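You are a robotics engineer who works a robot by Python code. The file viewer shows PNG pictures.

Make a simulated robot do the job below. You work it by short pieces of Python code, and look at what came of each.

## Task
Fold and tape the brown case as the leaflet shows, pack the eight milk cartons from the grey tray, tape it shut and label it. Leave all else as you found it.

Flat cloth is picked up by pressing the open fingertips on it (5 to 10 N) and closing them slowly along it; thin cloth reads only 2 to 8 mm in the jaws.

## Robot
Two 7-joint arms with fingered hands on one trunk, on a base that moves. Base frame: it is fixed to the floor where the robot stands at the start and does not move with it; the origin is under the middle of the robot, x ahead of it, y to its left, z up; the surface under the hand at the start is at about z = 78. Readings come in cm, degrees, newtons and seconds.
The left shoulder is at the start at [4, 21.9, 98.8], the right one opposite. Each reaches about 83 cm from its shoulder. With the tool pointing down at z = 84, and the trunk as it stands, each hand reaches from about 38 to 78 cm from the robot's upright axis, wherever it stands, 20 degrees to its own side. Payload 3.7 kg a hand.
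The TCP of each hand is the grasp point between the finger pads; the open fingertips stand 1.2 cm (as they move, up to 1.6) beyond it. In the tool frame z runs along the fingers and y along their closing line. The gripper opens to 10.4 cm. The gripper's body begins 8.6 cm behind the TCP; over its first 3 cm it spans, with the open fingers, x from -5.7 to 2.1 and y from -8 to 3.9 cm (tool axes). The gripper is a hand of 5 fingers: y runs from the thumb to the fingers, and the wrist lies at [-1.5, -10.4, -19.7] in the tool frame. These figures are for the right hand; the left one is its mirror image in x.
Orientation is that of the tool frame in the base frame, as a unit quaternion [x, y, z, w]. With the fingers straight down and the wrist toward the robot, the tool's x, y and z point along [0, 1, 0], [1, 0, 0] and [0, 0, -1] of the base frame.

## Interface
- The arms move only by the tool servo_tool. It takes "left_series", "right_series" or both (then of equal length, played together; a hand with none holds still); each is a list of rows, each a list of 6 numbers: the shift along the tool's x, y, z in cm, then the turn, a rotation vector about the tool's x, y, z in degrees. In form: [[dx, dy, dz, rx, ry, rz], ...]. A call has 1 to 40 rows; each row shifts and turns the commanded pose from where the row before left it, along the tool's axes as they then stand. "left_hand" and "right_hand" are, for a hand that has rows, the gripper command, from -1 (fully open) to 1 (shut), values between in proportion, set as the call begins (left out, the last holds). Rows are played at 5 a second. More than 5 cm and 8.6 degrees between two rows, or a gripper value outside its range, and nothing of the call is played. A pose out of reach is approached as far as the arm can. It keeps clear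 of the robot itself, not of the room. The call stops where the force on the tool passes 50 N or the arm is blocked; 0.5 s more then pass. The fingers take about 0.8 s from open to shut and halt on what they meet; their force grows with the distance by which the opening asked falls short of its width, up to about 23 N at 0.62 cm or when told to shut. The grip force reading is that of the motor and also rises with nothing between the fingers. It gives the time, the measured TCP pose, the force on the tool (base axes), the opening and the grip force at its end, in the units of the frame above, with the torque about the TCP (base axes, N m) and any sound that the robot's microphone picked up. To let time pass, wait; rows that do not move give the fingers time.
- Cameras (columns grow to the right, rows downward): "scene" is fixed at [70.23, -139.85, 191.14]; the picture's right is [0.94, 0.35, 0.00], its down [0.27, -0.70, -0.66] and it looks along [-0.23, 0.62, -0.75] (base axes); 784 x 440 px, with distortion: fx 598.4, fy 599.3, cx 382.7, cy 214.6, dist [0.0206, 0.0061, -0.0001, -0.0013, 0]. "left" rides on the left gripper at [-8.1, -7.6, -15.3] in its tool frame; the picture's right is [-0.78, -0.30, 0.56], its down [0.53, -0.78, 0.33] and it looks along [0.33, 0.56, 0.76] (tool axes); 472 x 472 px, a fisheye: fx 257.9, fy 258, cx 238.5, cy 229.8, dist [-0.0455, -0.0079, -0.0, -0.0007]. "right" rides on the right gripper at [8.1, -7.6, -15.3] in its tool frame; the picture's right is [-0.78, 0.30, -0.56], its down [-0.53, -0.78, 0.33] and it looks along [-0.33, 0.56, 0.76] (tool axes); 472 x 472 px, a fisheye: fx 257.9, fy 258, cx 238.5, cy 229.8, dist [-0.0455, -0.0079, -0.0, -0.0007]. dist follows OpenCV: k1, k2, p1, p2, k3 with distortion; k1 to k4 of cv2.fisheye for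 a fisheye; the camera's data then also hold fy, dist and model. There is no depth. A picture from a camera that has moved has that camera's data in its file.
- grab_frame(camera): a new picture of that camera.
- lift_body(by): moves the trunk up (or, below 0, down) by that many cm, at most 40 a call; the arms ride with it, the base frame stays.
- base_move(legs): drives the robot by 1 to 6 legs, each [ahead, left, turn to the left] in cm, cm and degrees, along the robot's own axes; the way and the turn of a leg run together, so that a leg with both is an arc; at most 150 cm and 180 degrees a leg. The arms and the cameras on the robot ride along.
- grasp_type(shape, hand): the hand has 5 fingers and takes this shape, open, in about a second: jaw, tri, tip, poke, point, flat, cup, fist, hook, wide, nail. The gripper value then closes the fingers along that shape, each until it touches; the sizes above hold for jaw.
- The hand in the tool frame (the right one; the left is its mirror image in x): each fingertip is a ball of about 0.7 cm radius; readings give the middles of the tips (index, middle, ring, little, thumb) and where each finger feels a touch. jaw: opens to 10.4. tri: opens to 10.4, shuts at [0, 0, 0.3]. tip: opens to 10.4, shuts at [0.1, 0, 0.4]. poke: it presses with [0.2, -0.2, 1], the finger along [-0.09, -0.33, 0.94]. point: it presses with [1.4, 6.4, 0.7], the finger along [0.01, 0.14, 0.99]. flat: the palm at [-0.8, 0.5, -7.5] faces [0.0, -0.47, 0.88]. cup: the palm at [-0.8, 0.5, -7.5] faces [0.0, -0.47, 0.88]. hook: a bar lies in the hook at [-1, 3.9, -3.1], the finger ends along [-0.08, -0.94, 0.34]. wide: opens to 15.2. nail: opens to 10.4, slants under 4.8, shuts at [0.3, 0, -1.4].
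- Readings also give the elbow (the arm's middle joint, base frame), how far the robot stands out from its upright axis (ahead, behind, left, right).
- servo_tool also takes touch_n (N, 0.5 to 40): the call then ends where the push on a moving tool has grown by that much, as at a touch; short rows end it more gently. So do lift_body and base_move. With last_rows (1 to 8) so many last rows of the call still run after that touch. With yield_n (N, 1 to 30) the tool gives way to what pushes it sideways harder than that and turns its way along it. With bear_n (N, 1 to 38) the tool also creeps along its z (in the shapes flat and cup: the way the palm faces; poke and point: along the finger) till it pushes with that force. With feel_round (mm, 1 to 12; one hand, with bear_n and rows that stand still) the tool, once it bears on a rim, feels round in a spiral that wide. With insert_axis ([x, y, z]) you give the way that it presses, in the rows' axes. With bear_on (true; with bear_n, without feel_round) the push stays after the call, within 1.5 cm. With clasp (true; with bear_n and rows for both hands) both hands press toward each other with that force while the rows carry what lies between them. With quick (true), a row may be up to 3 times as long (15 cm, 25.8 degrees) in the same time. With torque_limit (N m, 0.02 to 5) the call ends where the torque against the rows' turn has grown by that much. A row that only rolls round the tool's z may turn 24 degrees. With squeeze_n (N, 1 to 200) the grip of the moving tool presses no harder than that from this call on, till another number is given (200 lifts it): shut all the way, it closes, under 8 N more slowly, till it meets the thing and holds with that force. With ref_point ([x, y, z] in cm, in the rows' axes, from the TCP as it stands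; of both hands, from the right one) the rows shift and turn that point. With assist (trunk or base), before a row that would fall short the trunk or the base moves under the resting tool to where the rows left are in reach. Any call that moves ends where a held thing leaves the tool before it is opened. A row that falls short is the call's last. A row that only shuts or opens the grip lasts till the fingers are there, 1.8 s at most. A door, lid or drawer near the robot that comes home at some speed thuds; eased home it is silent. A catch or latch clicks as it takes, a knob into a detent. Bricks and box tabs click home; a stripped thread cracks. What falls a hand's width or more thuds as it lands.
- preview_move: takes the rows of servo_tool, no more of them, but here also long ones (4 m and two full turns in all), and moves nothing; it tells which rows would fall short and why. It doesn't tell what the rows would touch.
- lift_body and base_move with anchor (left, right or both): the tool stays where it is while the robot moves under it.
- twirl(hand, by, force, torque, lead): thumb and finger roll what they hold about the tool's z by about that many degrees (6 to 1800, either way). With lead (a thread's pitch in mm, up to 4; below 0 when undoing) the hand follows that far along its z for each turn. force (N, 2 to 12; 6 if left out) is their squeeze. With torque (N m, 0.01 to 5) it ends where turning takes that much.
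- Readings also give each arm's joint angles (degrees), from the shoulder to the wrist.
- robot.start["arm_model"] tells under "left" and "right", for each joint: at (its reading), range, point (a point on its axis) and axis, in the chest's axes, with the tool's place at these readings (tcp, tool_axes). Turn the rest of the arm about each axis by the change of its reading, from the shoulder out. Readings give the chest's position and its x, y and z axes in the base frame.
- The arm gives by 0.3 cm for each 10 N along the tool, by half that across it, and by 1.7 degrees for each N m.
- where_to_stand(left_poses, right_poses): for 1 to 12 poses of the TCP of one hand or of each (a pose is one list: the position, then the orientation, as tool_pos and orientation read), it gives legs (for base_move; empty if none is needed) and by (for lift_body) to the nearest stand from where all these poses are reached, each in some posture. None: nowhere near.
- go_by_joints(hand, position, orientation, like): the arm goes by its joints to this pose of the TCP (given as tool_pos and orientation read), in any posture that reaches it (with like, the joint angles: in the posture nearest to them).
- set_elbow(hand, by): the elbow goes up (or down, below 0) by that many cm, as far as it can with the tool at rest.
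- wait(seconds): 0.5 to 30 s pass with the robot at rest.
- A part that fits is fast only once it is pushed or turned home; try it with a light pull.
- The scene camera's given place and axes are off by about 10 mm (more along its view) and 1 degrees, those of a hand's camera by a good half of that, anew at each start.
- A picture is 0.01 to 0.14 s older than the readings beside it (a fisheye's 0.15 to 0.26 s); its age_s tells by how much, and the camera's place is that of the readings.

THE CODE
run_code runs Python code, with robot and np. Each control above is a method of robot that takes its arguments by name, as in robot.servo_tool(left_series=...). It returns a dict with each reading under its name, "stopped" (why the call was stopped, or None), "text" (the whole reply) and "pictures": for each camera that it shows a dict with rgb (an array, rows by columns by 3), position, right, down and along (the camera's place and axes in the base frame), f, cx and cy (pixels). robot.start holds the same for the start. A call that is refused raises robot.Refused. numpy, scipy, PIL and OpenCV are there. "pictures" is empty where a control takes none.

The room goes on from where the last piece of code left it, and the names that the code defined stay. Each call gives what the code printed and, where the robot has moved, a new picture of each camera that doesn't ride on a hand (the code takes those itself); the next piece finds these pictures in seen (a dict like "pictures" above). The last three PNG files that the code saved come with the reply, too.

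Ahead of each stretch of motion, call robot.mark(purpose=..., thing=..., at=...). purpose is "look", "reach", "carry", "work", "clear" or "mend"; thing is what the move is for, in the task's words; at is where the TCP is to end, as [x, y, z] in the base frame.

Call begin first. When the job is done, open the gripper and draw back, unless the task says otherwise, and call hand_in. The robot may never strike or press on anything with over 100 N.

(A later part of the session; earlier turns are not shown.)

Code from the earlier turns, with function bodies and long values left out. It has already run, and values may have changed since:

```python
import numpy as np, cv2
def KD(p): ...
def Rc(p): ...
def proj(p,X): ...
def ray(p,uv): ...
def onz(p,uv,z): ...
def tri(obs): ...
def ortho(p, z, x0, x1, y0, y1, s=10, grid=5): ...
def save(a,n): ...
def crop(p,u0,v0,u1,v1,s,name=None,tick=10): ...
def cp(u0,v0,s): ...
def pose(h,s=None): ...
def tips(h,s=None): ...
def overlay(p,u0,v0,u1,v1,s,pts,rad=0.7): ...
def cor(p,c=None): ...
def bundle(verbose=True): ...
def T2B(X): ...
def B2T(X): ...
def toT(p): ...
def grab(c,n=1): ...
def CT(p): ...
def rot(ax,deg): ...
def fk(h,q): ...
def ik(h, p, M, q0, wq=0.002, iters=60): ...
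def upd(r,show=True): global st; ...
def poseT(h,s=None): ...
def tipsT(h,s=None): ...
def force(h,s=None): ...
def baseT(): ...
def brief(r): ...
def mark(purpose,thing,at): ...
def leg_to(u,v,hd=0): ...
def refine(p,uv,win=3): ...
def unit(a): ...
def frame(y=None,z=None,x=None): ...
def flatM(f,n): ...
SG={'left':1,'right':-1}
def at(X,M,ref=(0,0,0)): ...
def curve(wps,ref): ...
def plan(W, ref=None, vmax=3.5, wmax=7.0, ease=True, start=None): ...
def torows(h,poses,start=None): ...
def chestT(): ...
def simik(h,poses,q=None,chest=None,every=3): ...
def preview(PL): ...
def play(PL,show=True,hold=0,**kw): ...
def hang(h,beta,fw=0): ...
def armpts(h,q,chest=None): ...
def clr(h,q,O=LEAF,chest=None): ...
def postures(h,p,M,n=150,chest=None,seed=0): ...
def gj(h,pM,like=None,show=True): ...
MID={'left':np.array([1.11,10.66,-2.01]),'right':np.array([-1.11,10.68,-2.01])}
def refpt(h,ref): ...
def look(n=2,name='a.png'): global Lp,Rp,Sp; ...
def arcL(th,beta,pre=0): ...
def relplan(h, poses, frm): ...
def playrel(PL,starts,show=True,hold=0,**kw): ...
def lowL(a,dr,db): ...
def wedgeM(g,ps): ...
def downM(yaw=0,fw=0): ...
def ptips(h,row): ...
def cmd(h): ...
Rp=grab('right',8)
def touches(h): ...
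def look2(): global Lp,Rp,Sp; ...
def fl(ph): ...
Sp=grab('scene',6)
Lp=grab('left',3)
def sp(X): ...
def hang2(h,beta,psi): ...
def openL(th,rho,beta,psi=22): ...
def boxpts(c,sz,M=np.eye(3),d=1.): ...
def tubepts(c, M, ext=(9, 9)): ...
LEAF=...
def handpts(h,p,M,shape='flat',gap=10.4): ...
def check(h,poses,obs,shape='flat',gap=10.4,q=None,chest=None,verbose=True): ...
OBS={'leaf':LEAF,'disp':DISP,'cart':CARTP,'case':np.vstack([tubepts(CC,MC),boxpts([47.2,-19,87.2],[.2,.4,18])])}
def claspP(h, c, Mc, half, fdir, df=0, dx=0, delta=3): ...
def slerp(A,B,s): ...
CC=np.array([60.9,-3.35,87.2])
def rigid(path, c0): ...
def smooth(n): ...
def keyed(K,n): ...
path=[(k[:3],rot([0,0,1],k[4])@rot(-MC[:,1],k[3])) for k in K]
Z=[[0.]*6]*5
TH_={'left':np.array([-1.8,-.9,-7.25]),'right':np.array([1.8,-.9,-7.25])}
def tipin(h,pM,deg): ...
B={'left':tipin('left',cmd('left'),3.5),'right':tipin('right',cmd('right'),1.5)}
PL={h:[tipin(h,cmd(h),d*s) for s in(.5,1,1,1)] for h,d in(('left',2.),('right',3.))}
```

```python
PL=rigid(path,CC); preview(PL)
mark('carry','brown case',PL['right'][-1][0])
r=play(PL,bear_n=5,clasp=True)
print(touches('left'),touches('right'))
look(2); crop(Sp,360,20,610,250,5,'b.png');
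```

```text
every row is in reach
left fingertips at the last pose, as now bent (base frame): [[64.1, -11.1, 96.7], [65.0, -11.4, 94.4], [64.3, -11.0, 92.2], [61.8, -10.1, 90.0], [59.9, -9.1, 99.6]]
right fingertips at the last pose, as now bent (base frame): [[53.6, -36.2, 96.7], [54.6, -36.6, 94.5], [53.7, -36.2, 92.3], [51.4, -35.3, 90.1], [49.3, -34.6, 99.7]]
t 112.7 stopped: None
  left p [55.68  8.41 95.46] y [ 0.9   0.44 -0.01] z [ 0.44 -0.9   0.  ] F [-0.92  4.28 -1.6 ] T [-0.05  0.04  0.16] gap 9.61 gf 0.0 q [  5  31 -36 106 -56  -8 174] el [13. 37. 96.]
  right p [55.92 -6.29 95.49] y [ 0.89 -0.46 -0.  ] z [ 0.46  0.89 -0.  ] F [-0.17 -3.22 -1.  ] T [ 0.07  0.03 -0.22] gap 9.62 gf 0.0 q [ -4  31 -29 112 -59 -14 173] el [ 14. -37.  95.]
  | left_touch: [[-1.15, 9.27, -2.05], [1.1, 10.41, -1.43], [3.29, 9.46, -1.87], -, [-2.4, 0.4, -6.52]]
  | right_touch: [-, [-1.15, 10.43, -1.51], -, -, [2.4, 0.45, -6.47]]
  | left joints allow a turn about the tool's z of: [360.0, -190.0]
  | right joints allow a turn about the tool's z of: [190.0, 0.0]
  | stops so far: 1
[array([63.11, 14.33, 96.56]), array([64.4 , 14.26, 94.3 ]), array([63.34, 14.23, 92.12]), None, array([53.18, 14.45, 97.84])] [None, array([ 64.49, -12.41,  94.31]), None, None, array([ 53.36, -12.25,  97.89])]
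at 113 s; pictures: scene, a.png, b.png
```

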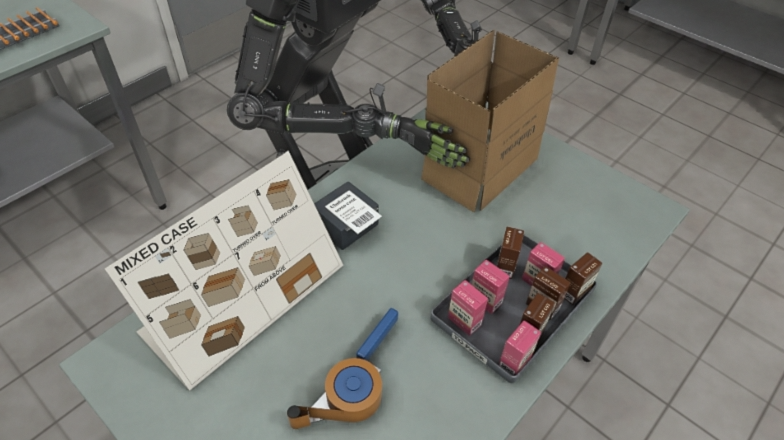

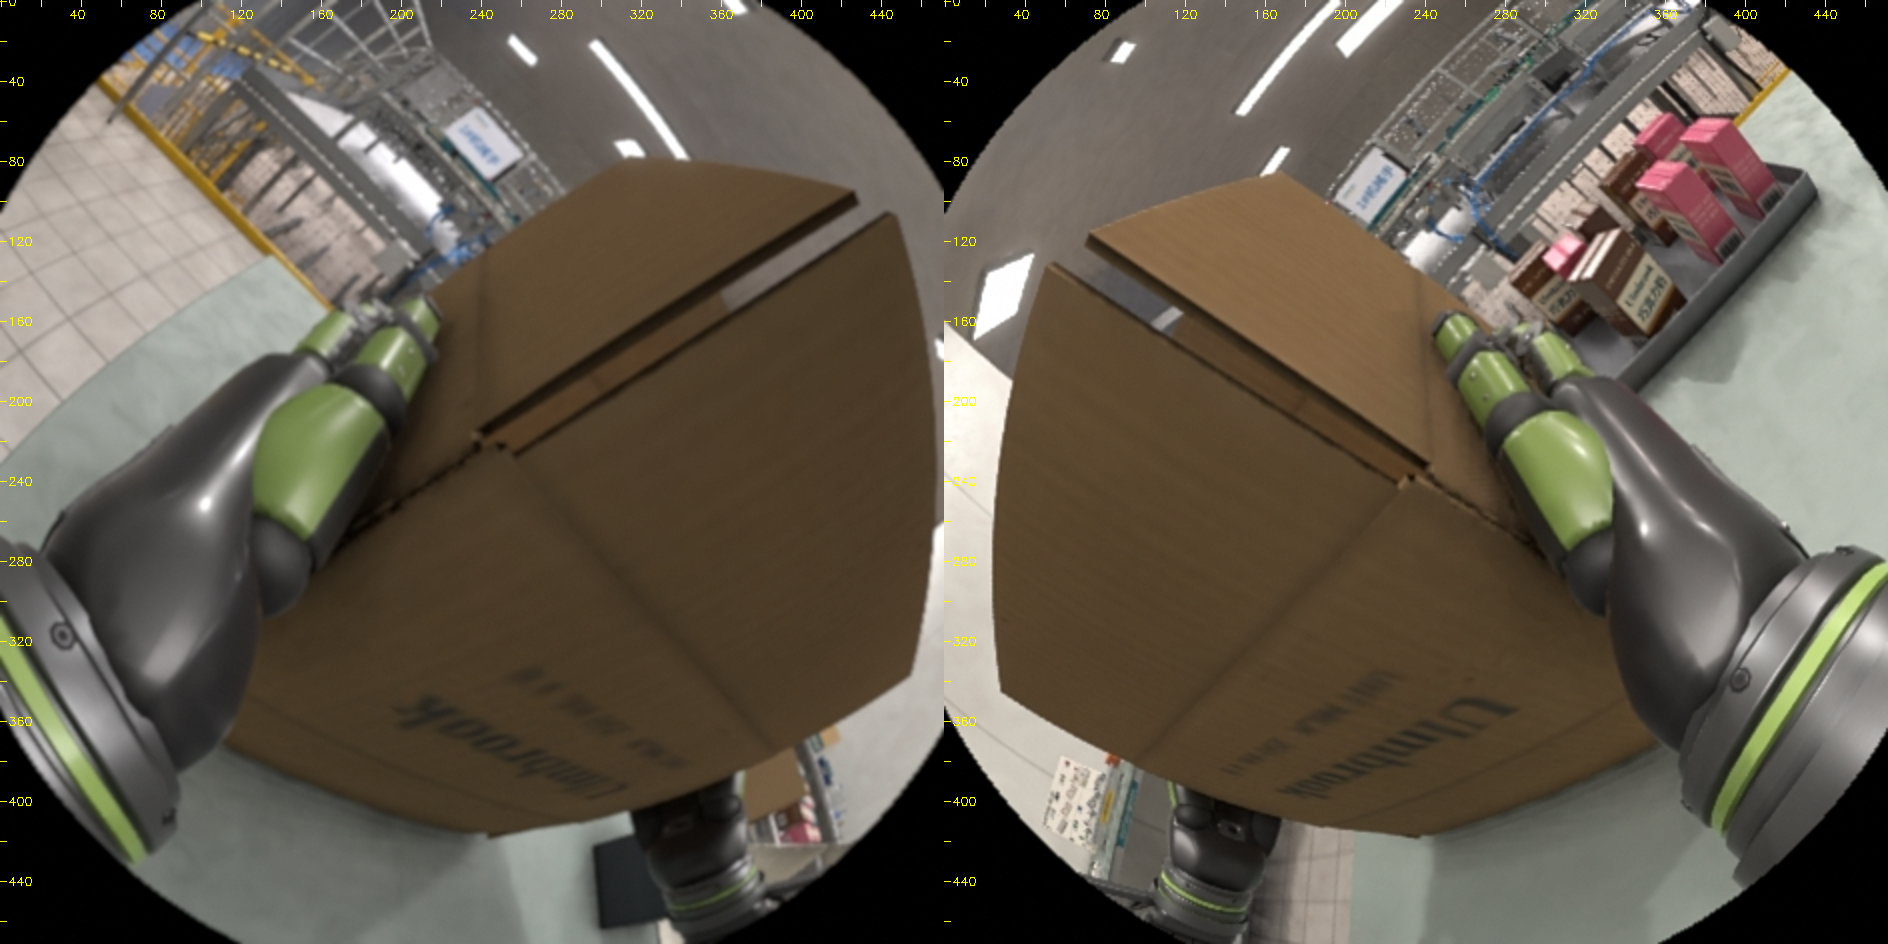

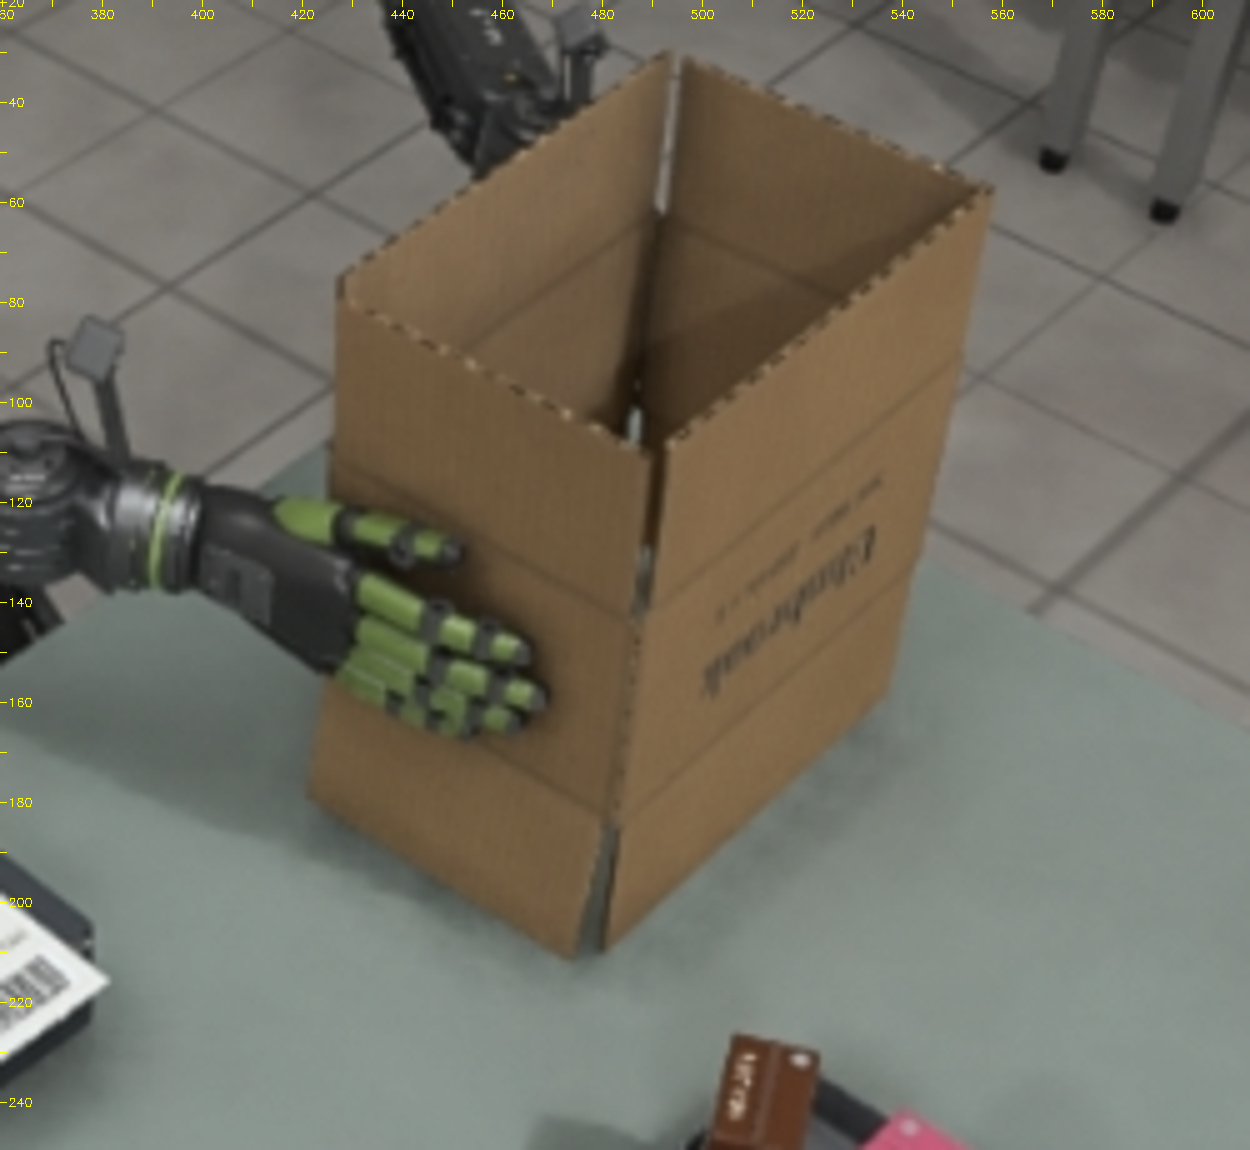

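```python
PL={h:[(cmd(h)[0]-[0,0,d],cmd(h)[1]) for d in(.4,.8,1.15,1.4)] for h in('left','right')}
mark('carry','brown case',PL['right'][-1][0])
r=play(PL,bear_n=4,clasp=True)
PL=plan({h:[(cmd(h)[0]+[0,SG[h]*2.6,0.1],cmd(h)[1])] for h in('left','right')},vmax=1.)
mark('clear','brown case',PL['right'][-1][0])
r=play(PL,False)
look(3); crop(Sp,400,20,580,230,6,'b.png');
```

```text
t 114.1 stopped: None
  left p [55.7   8.5  94.22] y [ 0.9   0.44 -0.  ] z [ 0.44 -0.9   0.  ] F [0.76 3.89 1.1 ] T [0.08 0.07 0.14] gap 0.0 gf 0.0 q [  2  27 -32 104 -59  -4 172] el [12. 36. 95.]
  right p [55.84 -6.45 94.33] y [ 0.89 -0.46  0.  ] z [ 0.46  0.89 -0.  ] F [-0.09 -3.94  0.7 ] T [ 0.    0.   -0.22] gap 0.0 gf 0.0 q [ -7  27 -25 109 -63  -9 174] el [ 13. -35.  94.]
  | left_touch: [-, [1.11, 10.37, -1.46], [3.2, 9.53, -1.93], -, [-2.48, 0.39, -6.47]]
  | right_touch: [[1.3, 9.36, -2.01], [-0.93, 10.33, -1.48], -, -, [2.71, 2.63, -6.06]]
  | left joints allow a turn about the tool's z of: [360.0, -200.0]
  | right joints allow a turn about the tool's z of: [200.0, 0.0]
  | stops so far: 1
at 116 s; pictures: scene, a.png, b.png
```

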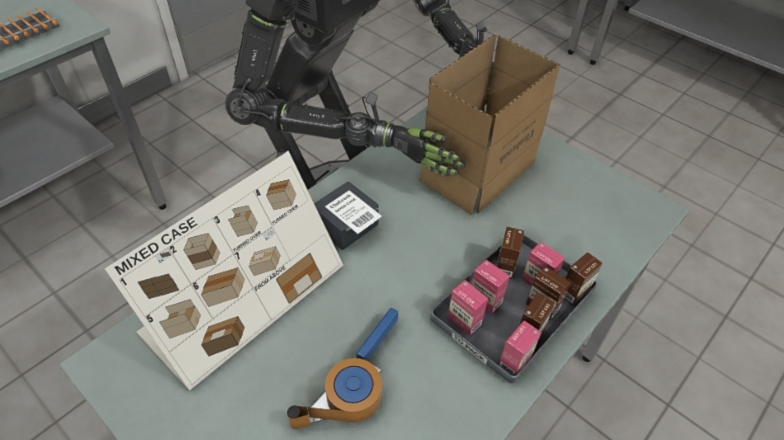

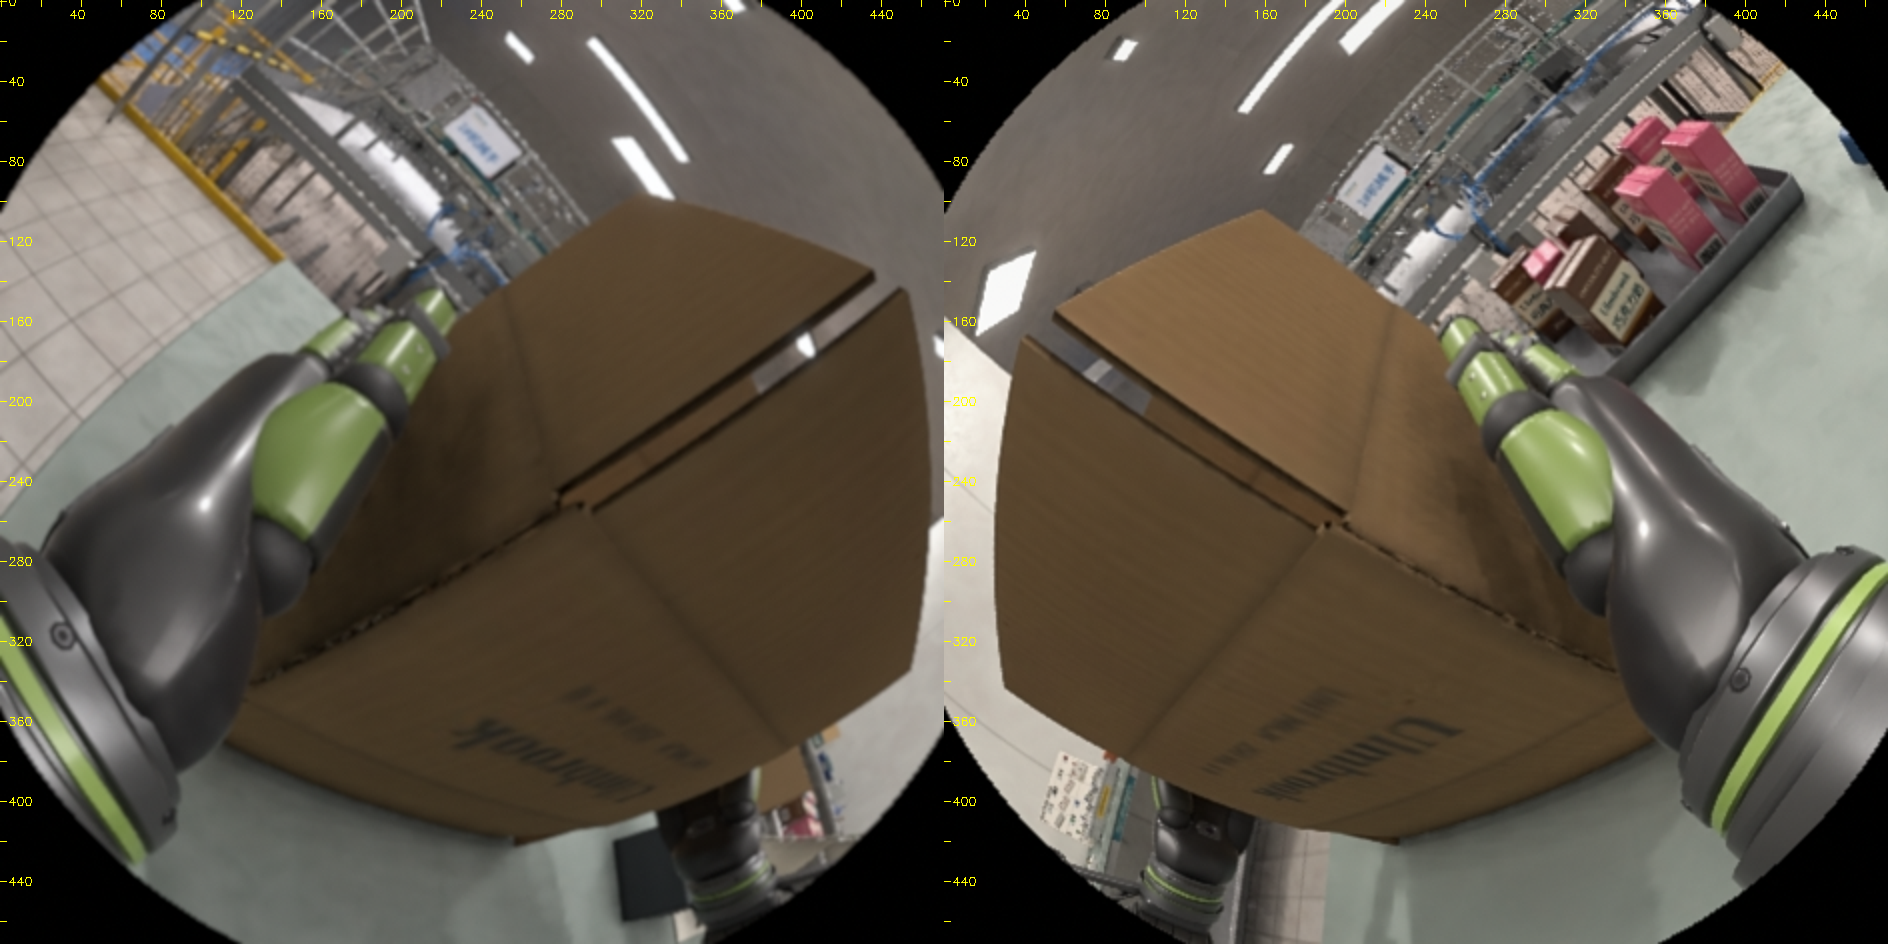

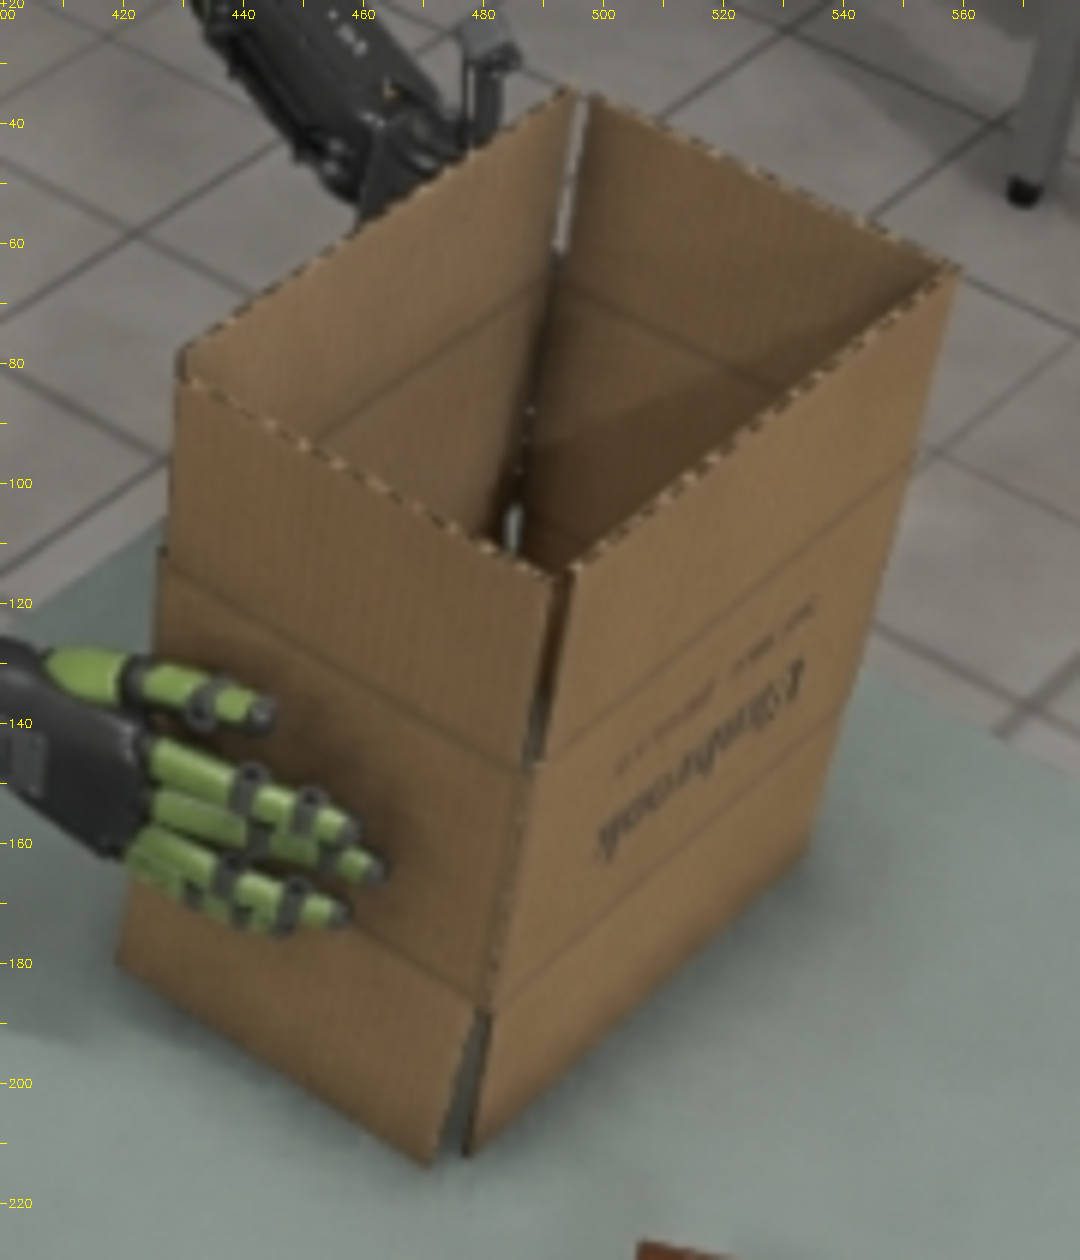

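```python
ST=CT(Sp); LT=CT(Lp); RT=CT(Rp); s=cp(400,20,6)
print('near-right top',tri([(ST,s(183,381)),(RT,(56,157))]),'far-right top',tri([(ST,s(553,579)),(RT,(159.5,105))]))
print('near-left top',tri([(ST,s(590,95)),(LT,(436,137))]),'far-left top',tri([(ST,s(945,262)),(LT,(320,97))]))
print('hinge NR',tri([(ST,s(163,558)),(RT,(202,257))]),'hinge FR',tri([(ST,s(527,768)),(RT,(226,152))]),'hinge NL',tri([(ST,s(560,285)),(LT,(278,248))]))
print('long flap near',tri([(ST,s(180,348)),(RT,(40,168))]),tri([(ST,s(568,88)),(LT,(452,145))]))
print('feet',onz(ST,[s(116,965),s(430,1166),s(468,1157),s(808,855)],78))
```

```text
near-right top (array([ 51.37, -12.25, 108.47]), [0.07, 0.07]) far-right top (array([ 68.59, -12.52, 108.71]), [0.13, 0.13])
near-left top (array([ 50.67,  14.7 , 107.99]), [0.05, 0.05]) far-left top (array([ 67.94,  14.07, 108.4 ]), [0.1, 0.1])
hinge NR (array([ 51.12, -12.22,  99.71]), [0.1, 0.1]) hinge FR (array([ 68.83, -12.31,  99.72]), [0.22, 0.22]) hinge NL (array([51.26, 14.14, 99.42]), [0.09, 0.09])
long flap near (array([ 50.65, -11.56, 109.04]), [0.09, 0.09]) (array([ 49.51,  14.81, 107.83]), [0.02, 0.02])
feet [[ 51.25 -13.23  78.  ]
 [ 68.37 -13.06  78.  ]
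 [ 69.21 -11.56  78.  ]
 [ 69.27  13.67  78.  ]]
at 116 s; pictures: none, as the robot has not moved
```

```python
def flaptip(hinge,inward,phi,r_,off=.95):
    t=np.radians(phi); inward=np.array(inward,float); up=np.array([0,0,1.])
    return np.array(hinge,float)+r_*(np.sin(t)*inward+np.cos(t)*up)+off*(-np.cos(t)*inward+np.sin(t)*up)
HG={'left':[60.9,13.9,99.6],'right':[60.9,-12.0,99.7]}
def fp(h,phi,r_=7.2,off=.95,beta=16): return at(flaptip(HG[h],[0,-SG[h],0],phi,r_,off),hang2(h,beta,10),MID[h])
WA={h:[at([63,.95+SG[h]*19,101],slerp(cmd(h)[1],hang2(h,16,10),.45),MID[h]),fp(h,0,7.2,3.2),fp(h,0,7.2,1.4)] for h in HG}
PA=plan(WA,MID)
WB={h:[fp(h,ph) for ph in range(8,123,19)] for h in HG}
PB=plan(WB,MID,vmax=1.2,start={h:WA[h][-1] for h in HG})
CC=np.array([60,.95,93.4]); Mup=np.c_[[0,0,1.],[0,1,0],[-1,0,0]]
OBS['case']=tubepts(CC,Mup)
LONGF=np.vstack([boxpts([u,.95,104.3],[.2,25.5,9]) for u in(50.7,69.1)])
for h in HG:
    q=check(h,PA[h],OBS); check(h,PB[h],{'leaf':LEAF,'long':LONGF},q=q)
preview({h:PA[h]+PB[h] for h in HG})
```

```text
left n 14 ik err 0.0 margin 0 q [ 98  45 -87  88 121 -65 125] el [ 32.  45. 126.] {'hand-case': (0.5, 13)}
left n 15 ik err 0.0 margin 39 q [ 89  36 -93  91 112 -49 130] el [ 36.  41. 122.] {'hand-long': (3.2, 12)}
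right n 14 ik err 0.0 margin 0 q [ 77  53 -57  97 105 -76 136] el [ 35. -44. 120.] {'hand-case': (0.5, 13)}
right n 15 ik err 0.0 margin 27 q [ 69  44 -65  99  93 -63 141] el [ 38. -40. 115.] {'hand-long': (3.2, 10)}
every row is in reach
left fingertips at the last pose, as now bent (base frame): [[61.1, -17.2, 98.1], [59.0, -16.9, 96.6], [57.0, -15.8, 97.2], [54.7, -14.2, 99.1], [63.5, -16.7, 102.8]]
right fingertips at the last pose, as now bent (base frame): [[55.8, -29.5, 98.2], [54.5, -27.7, 97.2], [51.9, -27.6, 97.3], [49.3, -27.2, 99.2], [57.2, -31.7, 102.9]]
at 116 s; pictures: scene
```

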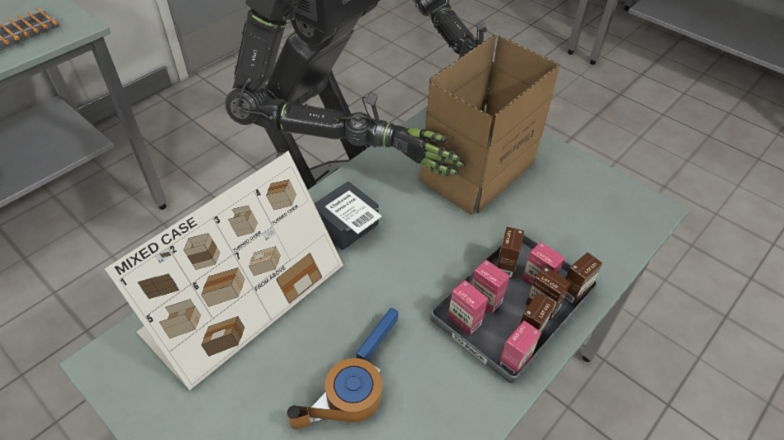

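```python
mark('reach','short bottom flaps of the case',WA['right'][-1][0])
r=play(PA)
PB=plan(WB,MID,vmax=1.2)
mark('work','short bottom flaps of the case',WB['right'][-1][0])
r=play(PB,hold=3,touch_n=10) if False else play(PB,hold=3)
print(touches('left'),touches('right'))
look(2); crop(Sp,380,0,600,230,5,'b.png');
```

```text
t 119.1 stopped: None
  left p [ 60.49  11.08 116.77] y [ 0.15  0.21 -0.96] z [ 0.08 -0.98 -0.2 ] F [-0.05  0.63 -0.6 ] T [-0.02  0.   -0.01] gap 9.62 gf 0.1 q [ 85  44 -68  89 110 -74 129] el [ 33.  44. 122.]
  right p [ 60.4   -9.22 117.04] y [ 0.15 -0.22 -0.96] z [ 0.08  0.97 -0.21] F [-0.44 -0.51 -0.2 ] T [-0.07 -0.03  0.  ] gap 0.0 gf 0.0 q [ 69  49 -45  98  99 -83 139] el [ 36. -43. 117.]
  | right_touch: [-, [-0.98, 10.14, -0.9], -, -, -]
  | left joints allow a turn about the tool's z of: [80.0, -80.0]
  | right joints allow a turn about the tool's z of: [80.0, -90.0]
  | stops so far: 1
t 123.2 stopped: None
  left p [ 60.46   3.09 106.68] y [ 0.15  0.21 -0.97] z [ 0.08 -0.98 -0.2 ] F [-0.34 -2.31  1.6 ] T [-0.2   0.01  0.05] gap 9.62 gf 0.1 q [ 76  36 -75  91 100 -60 134] el [ 35.  41. 117.]
  right p [ 60.63  -1.05 106.77] y [ 0.15 -0.21 -0.97] z [ 0.08  0.98 -0.2 ] F [0.61 2.42 3.  ] T [ 0.2  -0.05  0.03] gap 0.0 gf 0.0 q [ 60  40 -53 100  86 -70 142] el [ 37. -39. 112.]
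  | left_mean force: [-1.19, -2.07, 1.69]
  | left_touch: [-, [1.52, 11.46, -2.04], -, -, -]
  | right_mean force: [0.9, 0.42, 2.87]
  | right_touch: [-, [-1.49, 11.16, -1.66], -, -, -]
  | left joints allow a turn about the tool's z of: [360.0, -90.0]
  | right joints allow a turn about the tool's z of: [90.0, -360.0]
  | stops so far: 1
[None, array([60.53,  7.38, 95.75]), None, None, None] [None, array([60.73, -4.95, 96.08]), None, None, None]
at 124 s; pictures: scene, a.png, b.png
```

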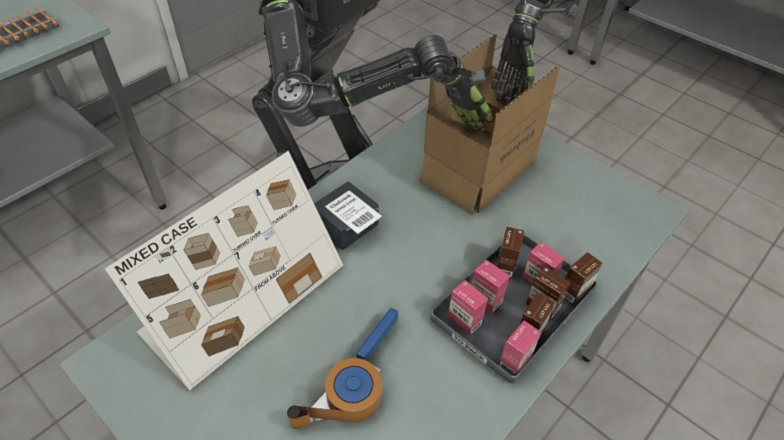

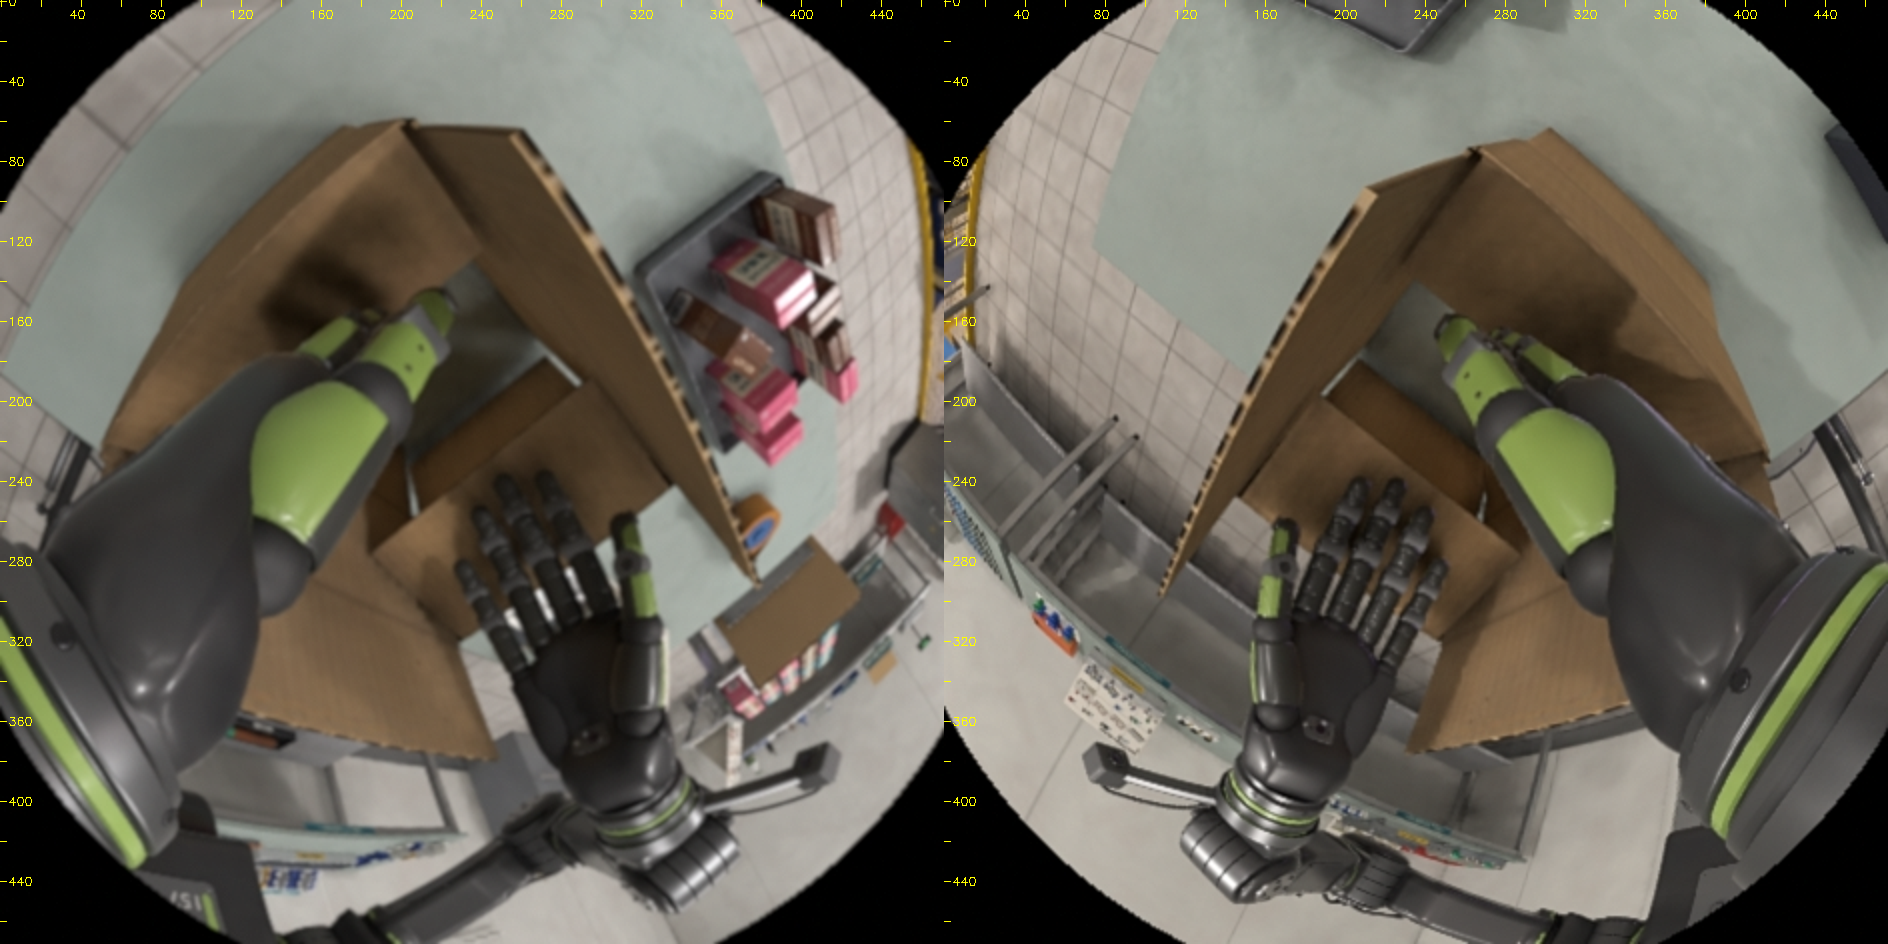

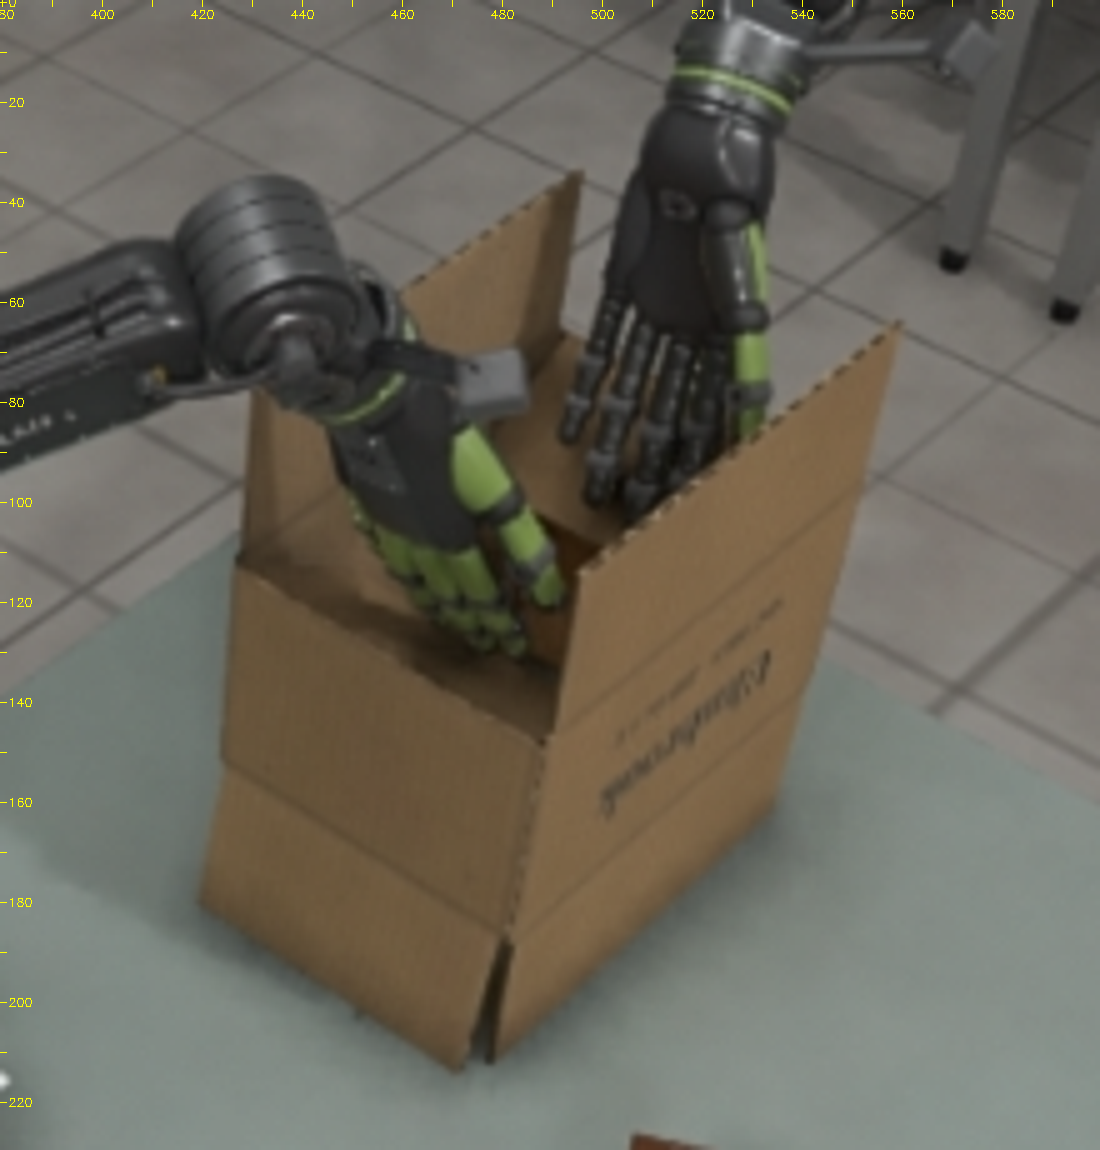

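```python
pl,Ml=cmd('left'); p,M=cmd('right')
WL=[(pl+[0,.3,5],Ml),(pl+[0,8,10],Ml),at([60.5,22,107],hang2('left',16,10),MID['left'])]
WR=[(p+[0,-.3,5],M),(p+[0,0,14],rot([0,0,1],8)@M),([50.7,1,113.0],downM(0))]
WR[-1]=(np.array(WR[-1][0]),WR[-1][1])
PL=plan({'left':WL,'right':WR},MID)
for h in PL: check(h,PL[h],{'leaf':LEAF,'long':LONGF})
preview(PL)
mark('reach','near long flap of the case',WR[-1][0])
r=play(PL)
r=upd(robot.grasp_type(shape='jaw',hand='right'),False)
look(3); crop(Sp,380,0,600,230,5,'b.png');
```

```text
left n 22 ik err 0.0 margin 35 q [ 84  50 -66  86 114 -79 121] el [ 30.  47. 122.] {'hand-long': (3.2, 0)}
right n 22 ik err 0.0 margin 9 q [  96   22  -77  118   65 -106   93] el [ 44. -29. 127.] {'hand-long': (3.2, 0), 'arm-leaf': (5.1, 0)}
every row is in reach
left fingertips at the last pose, as now bent (base frame): [[66.4, -3.5, 108.5], [64.5, -3.0, 106.9], [62.1, -2.5, 107.8], [60.0, -0.5, 109.6], [68.7, -3.0, 113.3]]
right fingertips at the last pose, as now bent (base frame): [[56.5, -21.2, 115.4], [56.4, -23.7, 114.8], [54.9, -25.4, 115.4], [52.1, -26.7, 116.6], [53.9, -17.1, 117.7]]
t 128.8 stopped: None
  left p [ 60.23  17.95 117.09] y [ 0.15  0.21 -0.97] z [ 0.08 -0.98 -0.2 ] F [-0.94 -0.61 -0.4 ] T [0.01 0.04 0.  ] gap 9.62 gf 0.1 q [ 85  50 -68  86 115 -78 121] el [ 30.  47. 122.]
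  right p [ 50.66   1.   113.12] y [ 1. -0. -0.] z [-0. -0. -1.] F [-0.39  0.16 -0.6 ] T [-0.01  0.02  0.  ] gap 0.0 gf 0.0 q [ 102   22  -82  117   69 -101   95] el [ 44. -30. 130.]
  | left joints allow a turn about the tool's z of: [210.0, -70.0]
  | right joints allow a turn about the tool's z of: [120.0, -230.0]
  | stops so far: 1
at 130 s; pictures: scene, a.png, b.png
```

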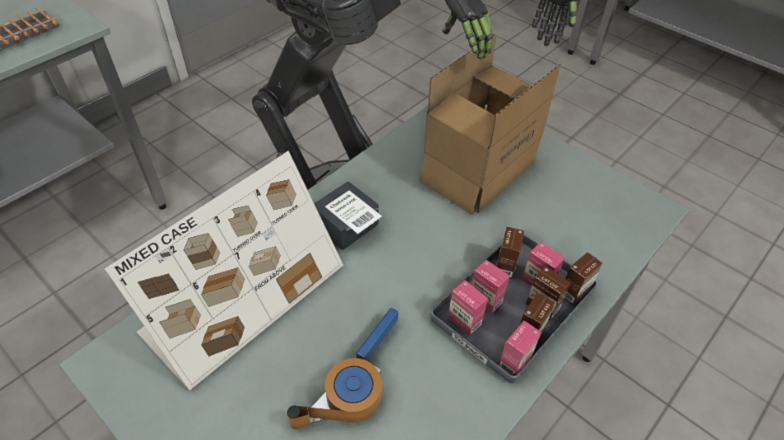

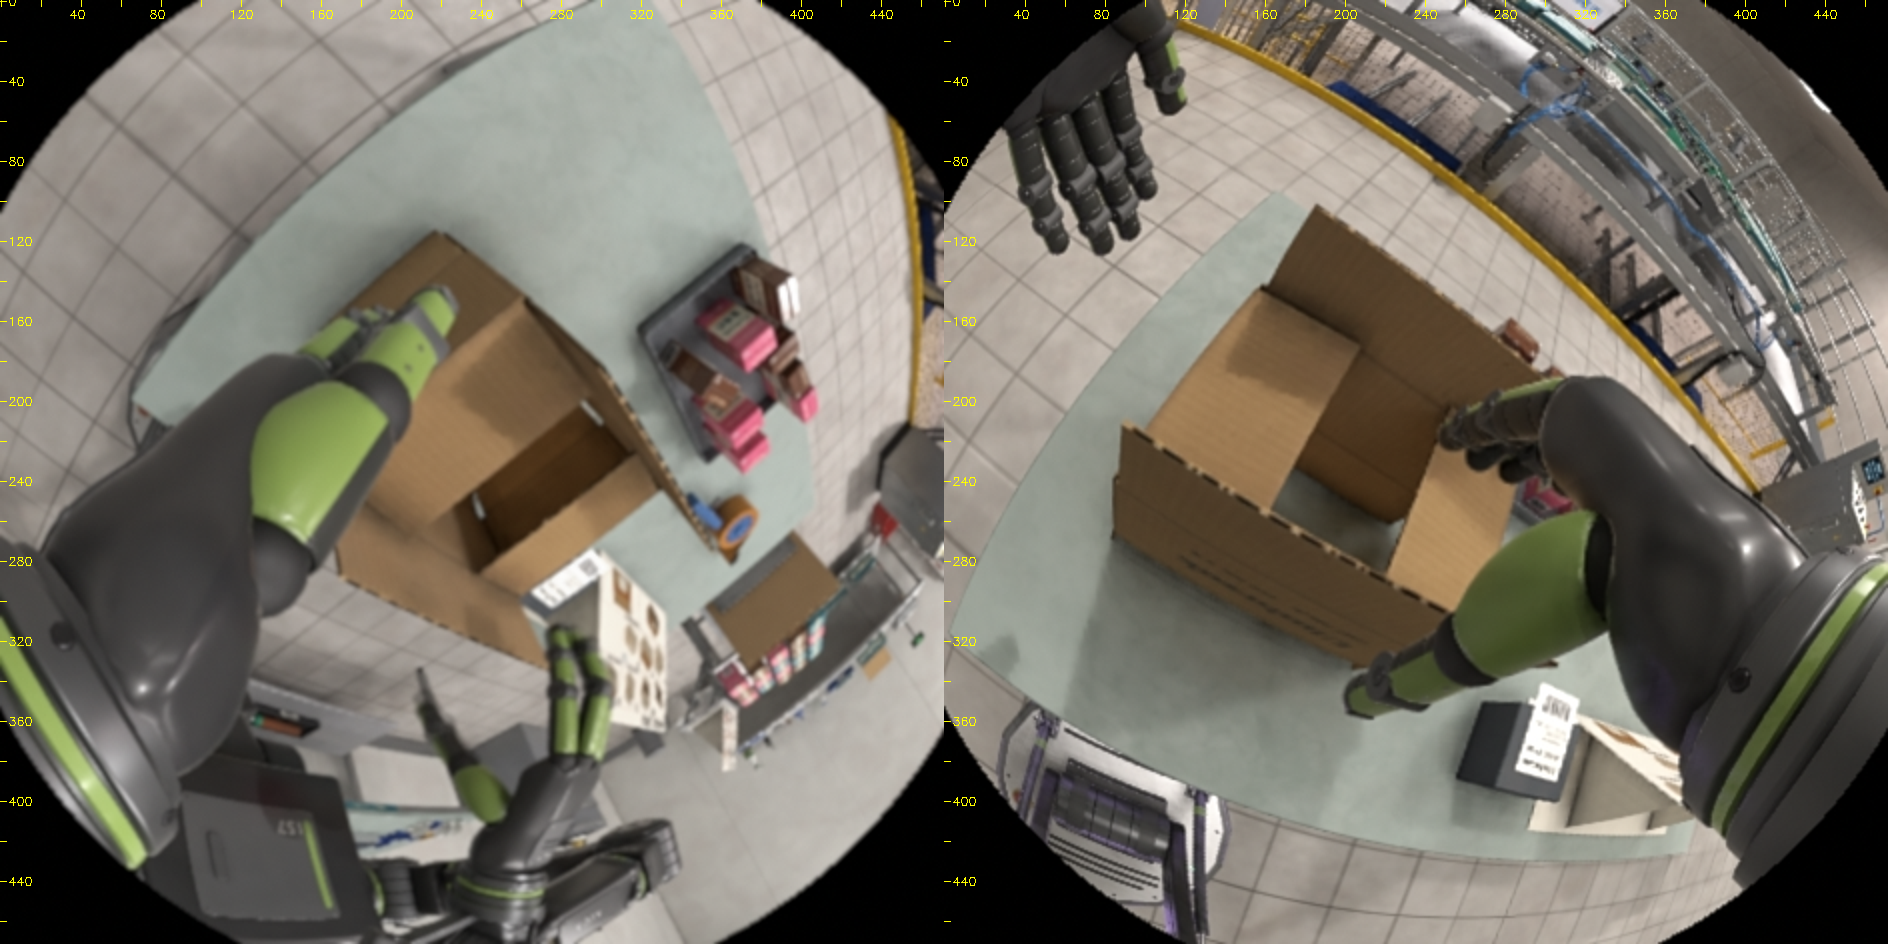

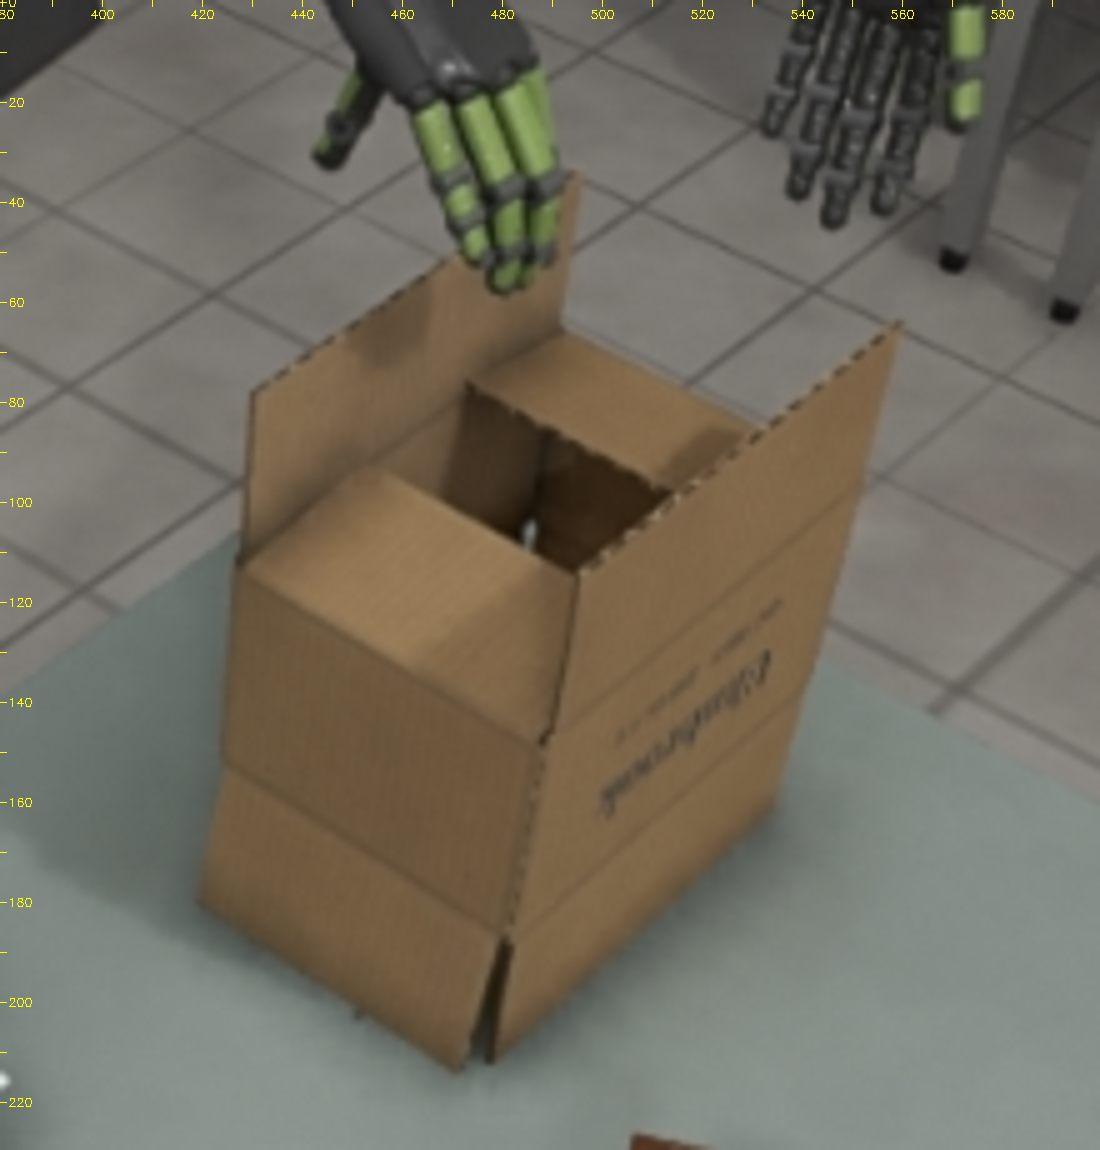

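```python
ST=CT(Sp); LT=CT(Lp); RT=CT(Rp); s=cp(380,0,5)
print('left flap near corner',tri([(ST,s(467,381)),(LT,(211,263))]))
print('left flap far corner',tri([(RT,(208,172)),(LT,(290,202))]))
print('right flap near corner',tri([(ST,s(372,463)),(LT,(240,286))]))
print('near long flap corners',tri([(ST,s(581,172)),(RT,(90,212)),(LT,(170,287))]), 'far',tri([(ST,s(901,323)),(RT,(186,103))]),tri([(ST,s(580,573)),(LT,(358,275))]))
```

```text
left flap near corner (array([ 51.79,   5.2 , 101.07]), [0.57, 0.57])
left flap far corner (array([ 67.48,   5.63, 102.1 ]), [0.37, 0.37])
right flap near corner (array([ 51.84,  -3.04, 101.13]), [0.01, 0.01])
near long flap corners (array([ 50.6 ,  13.76, 108.83]), [0.05, 0.04, 0.01]) far (array([ 68.96,  13.46, 109.08]), [0.05, 0.05]) (array([ 69.21, -11.71, 109.1 ]), [0.24, 0.24])
at 130 s; pictures: none, as the robot has not moved
```

```python
def gv(gap): return float(np.clip(1-2*gap/10.4,-1,1))
G0=(np.array([50.75,1.,105.9]),downM(0))
mark('reach','near long flap of the case',G0[0])
r=play(plan({'right':[G0]},vmax=1.8),False,right_hand=gv(4.5))
r=upd(robot.servo_tool(right_series=[[0.]*6]*2,right_hand=1,squeeze_n=10))
print(touches('right'))
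c0=np.array([59.95,.95,93.4]); c1=np.array([60.5,1.,93.4])
PL={'right':[(c0+(c1-c0)*s+rot([0,0,1],90*s)@(G0[0]-c0),rot([0,0,1],90*s)@G0[1]) for s in smooth(18)]}
check('right',PL['right'],{'leaf':LEAF},'jaw',.3); preview(PL)
```

```text
t 134.3 stopped: None
  left p [ 60.24  17.96 117.1 ] y [ 0.15  0.21 -0.97] z [ 0.08 -0.98 -0.2 ] F [-0.56  0.31 -0.8 ] T [-0.    0.01  0.04] gap 9.62 gf 0.1 q [ 86  50 -68  86 115 -78 121] el [ 30.  47. 122.]
  right p [ 50.71   0.89 105.76] y [ 1.  0. -0.] z [-0. -0. -1.] F [-0.35 -1.23  0.3 ] T [-0.02 -0.02  0.06] gap 0.11 gf 9.9 q [ 95  23 -89 120  59 -97 100] el [ 44. -30. 126.]
  | left_mean force: [0.04, -0.22, 0.11]
  | right_mean force: [0.09, -0.2, 0.24]
  | right_touch: [[0.53, -0.08, 0.42], [-1.17, -0.18, 0.28], [-2.84, -0.1, 0.12], [-4.35, -0.27, -1.14], [0.04, -0.4, 0.29]]
  | right joints allow a turn about the tool's z of: [90.0, -240.0]
  | stops so far: 1
[array([ 50.63,   1.42, 105.34]), array([ 50.53,  -0.28, 105.49]), array([ 50.62,  -1.95, 105.65]), array([ 50.45,  -3.46, 106.92]), array([ 50.31,   0.93, 105.47])]
right n 18 ik err 0.0 margin 19 q [ 88  41 -81  83 113 -70 -46] el [ 41. -38. 122.] {}
every row is in reach
right fingertips at the last pose, as now bent (base frame): [[52.2, -30.3, 105.5], [53.8, -30.9, 105.6], [55.3, -31.6, 105.8], [56.7, -32.2, 107.1], [52.2, -31.8, 105.6]]
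at 134 s; pictures: scene
```

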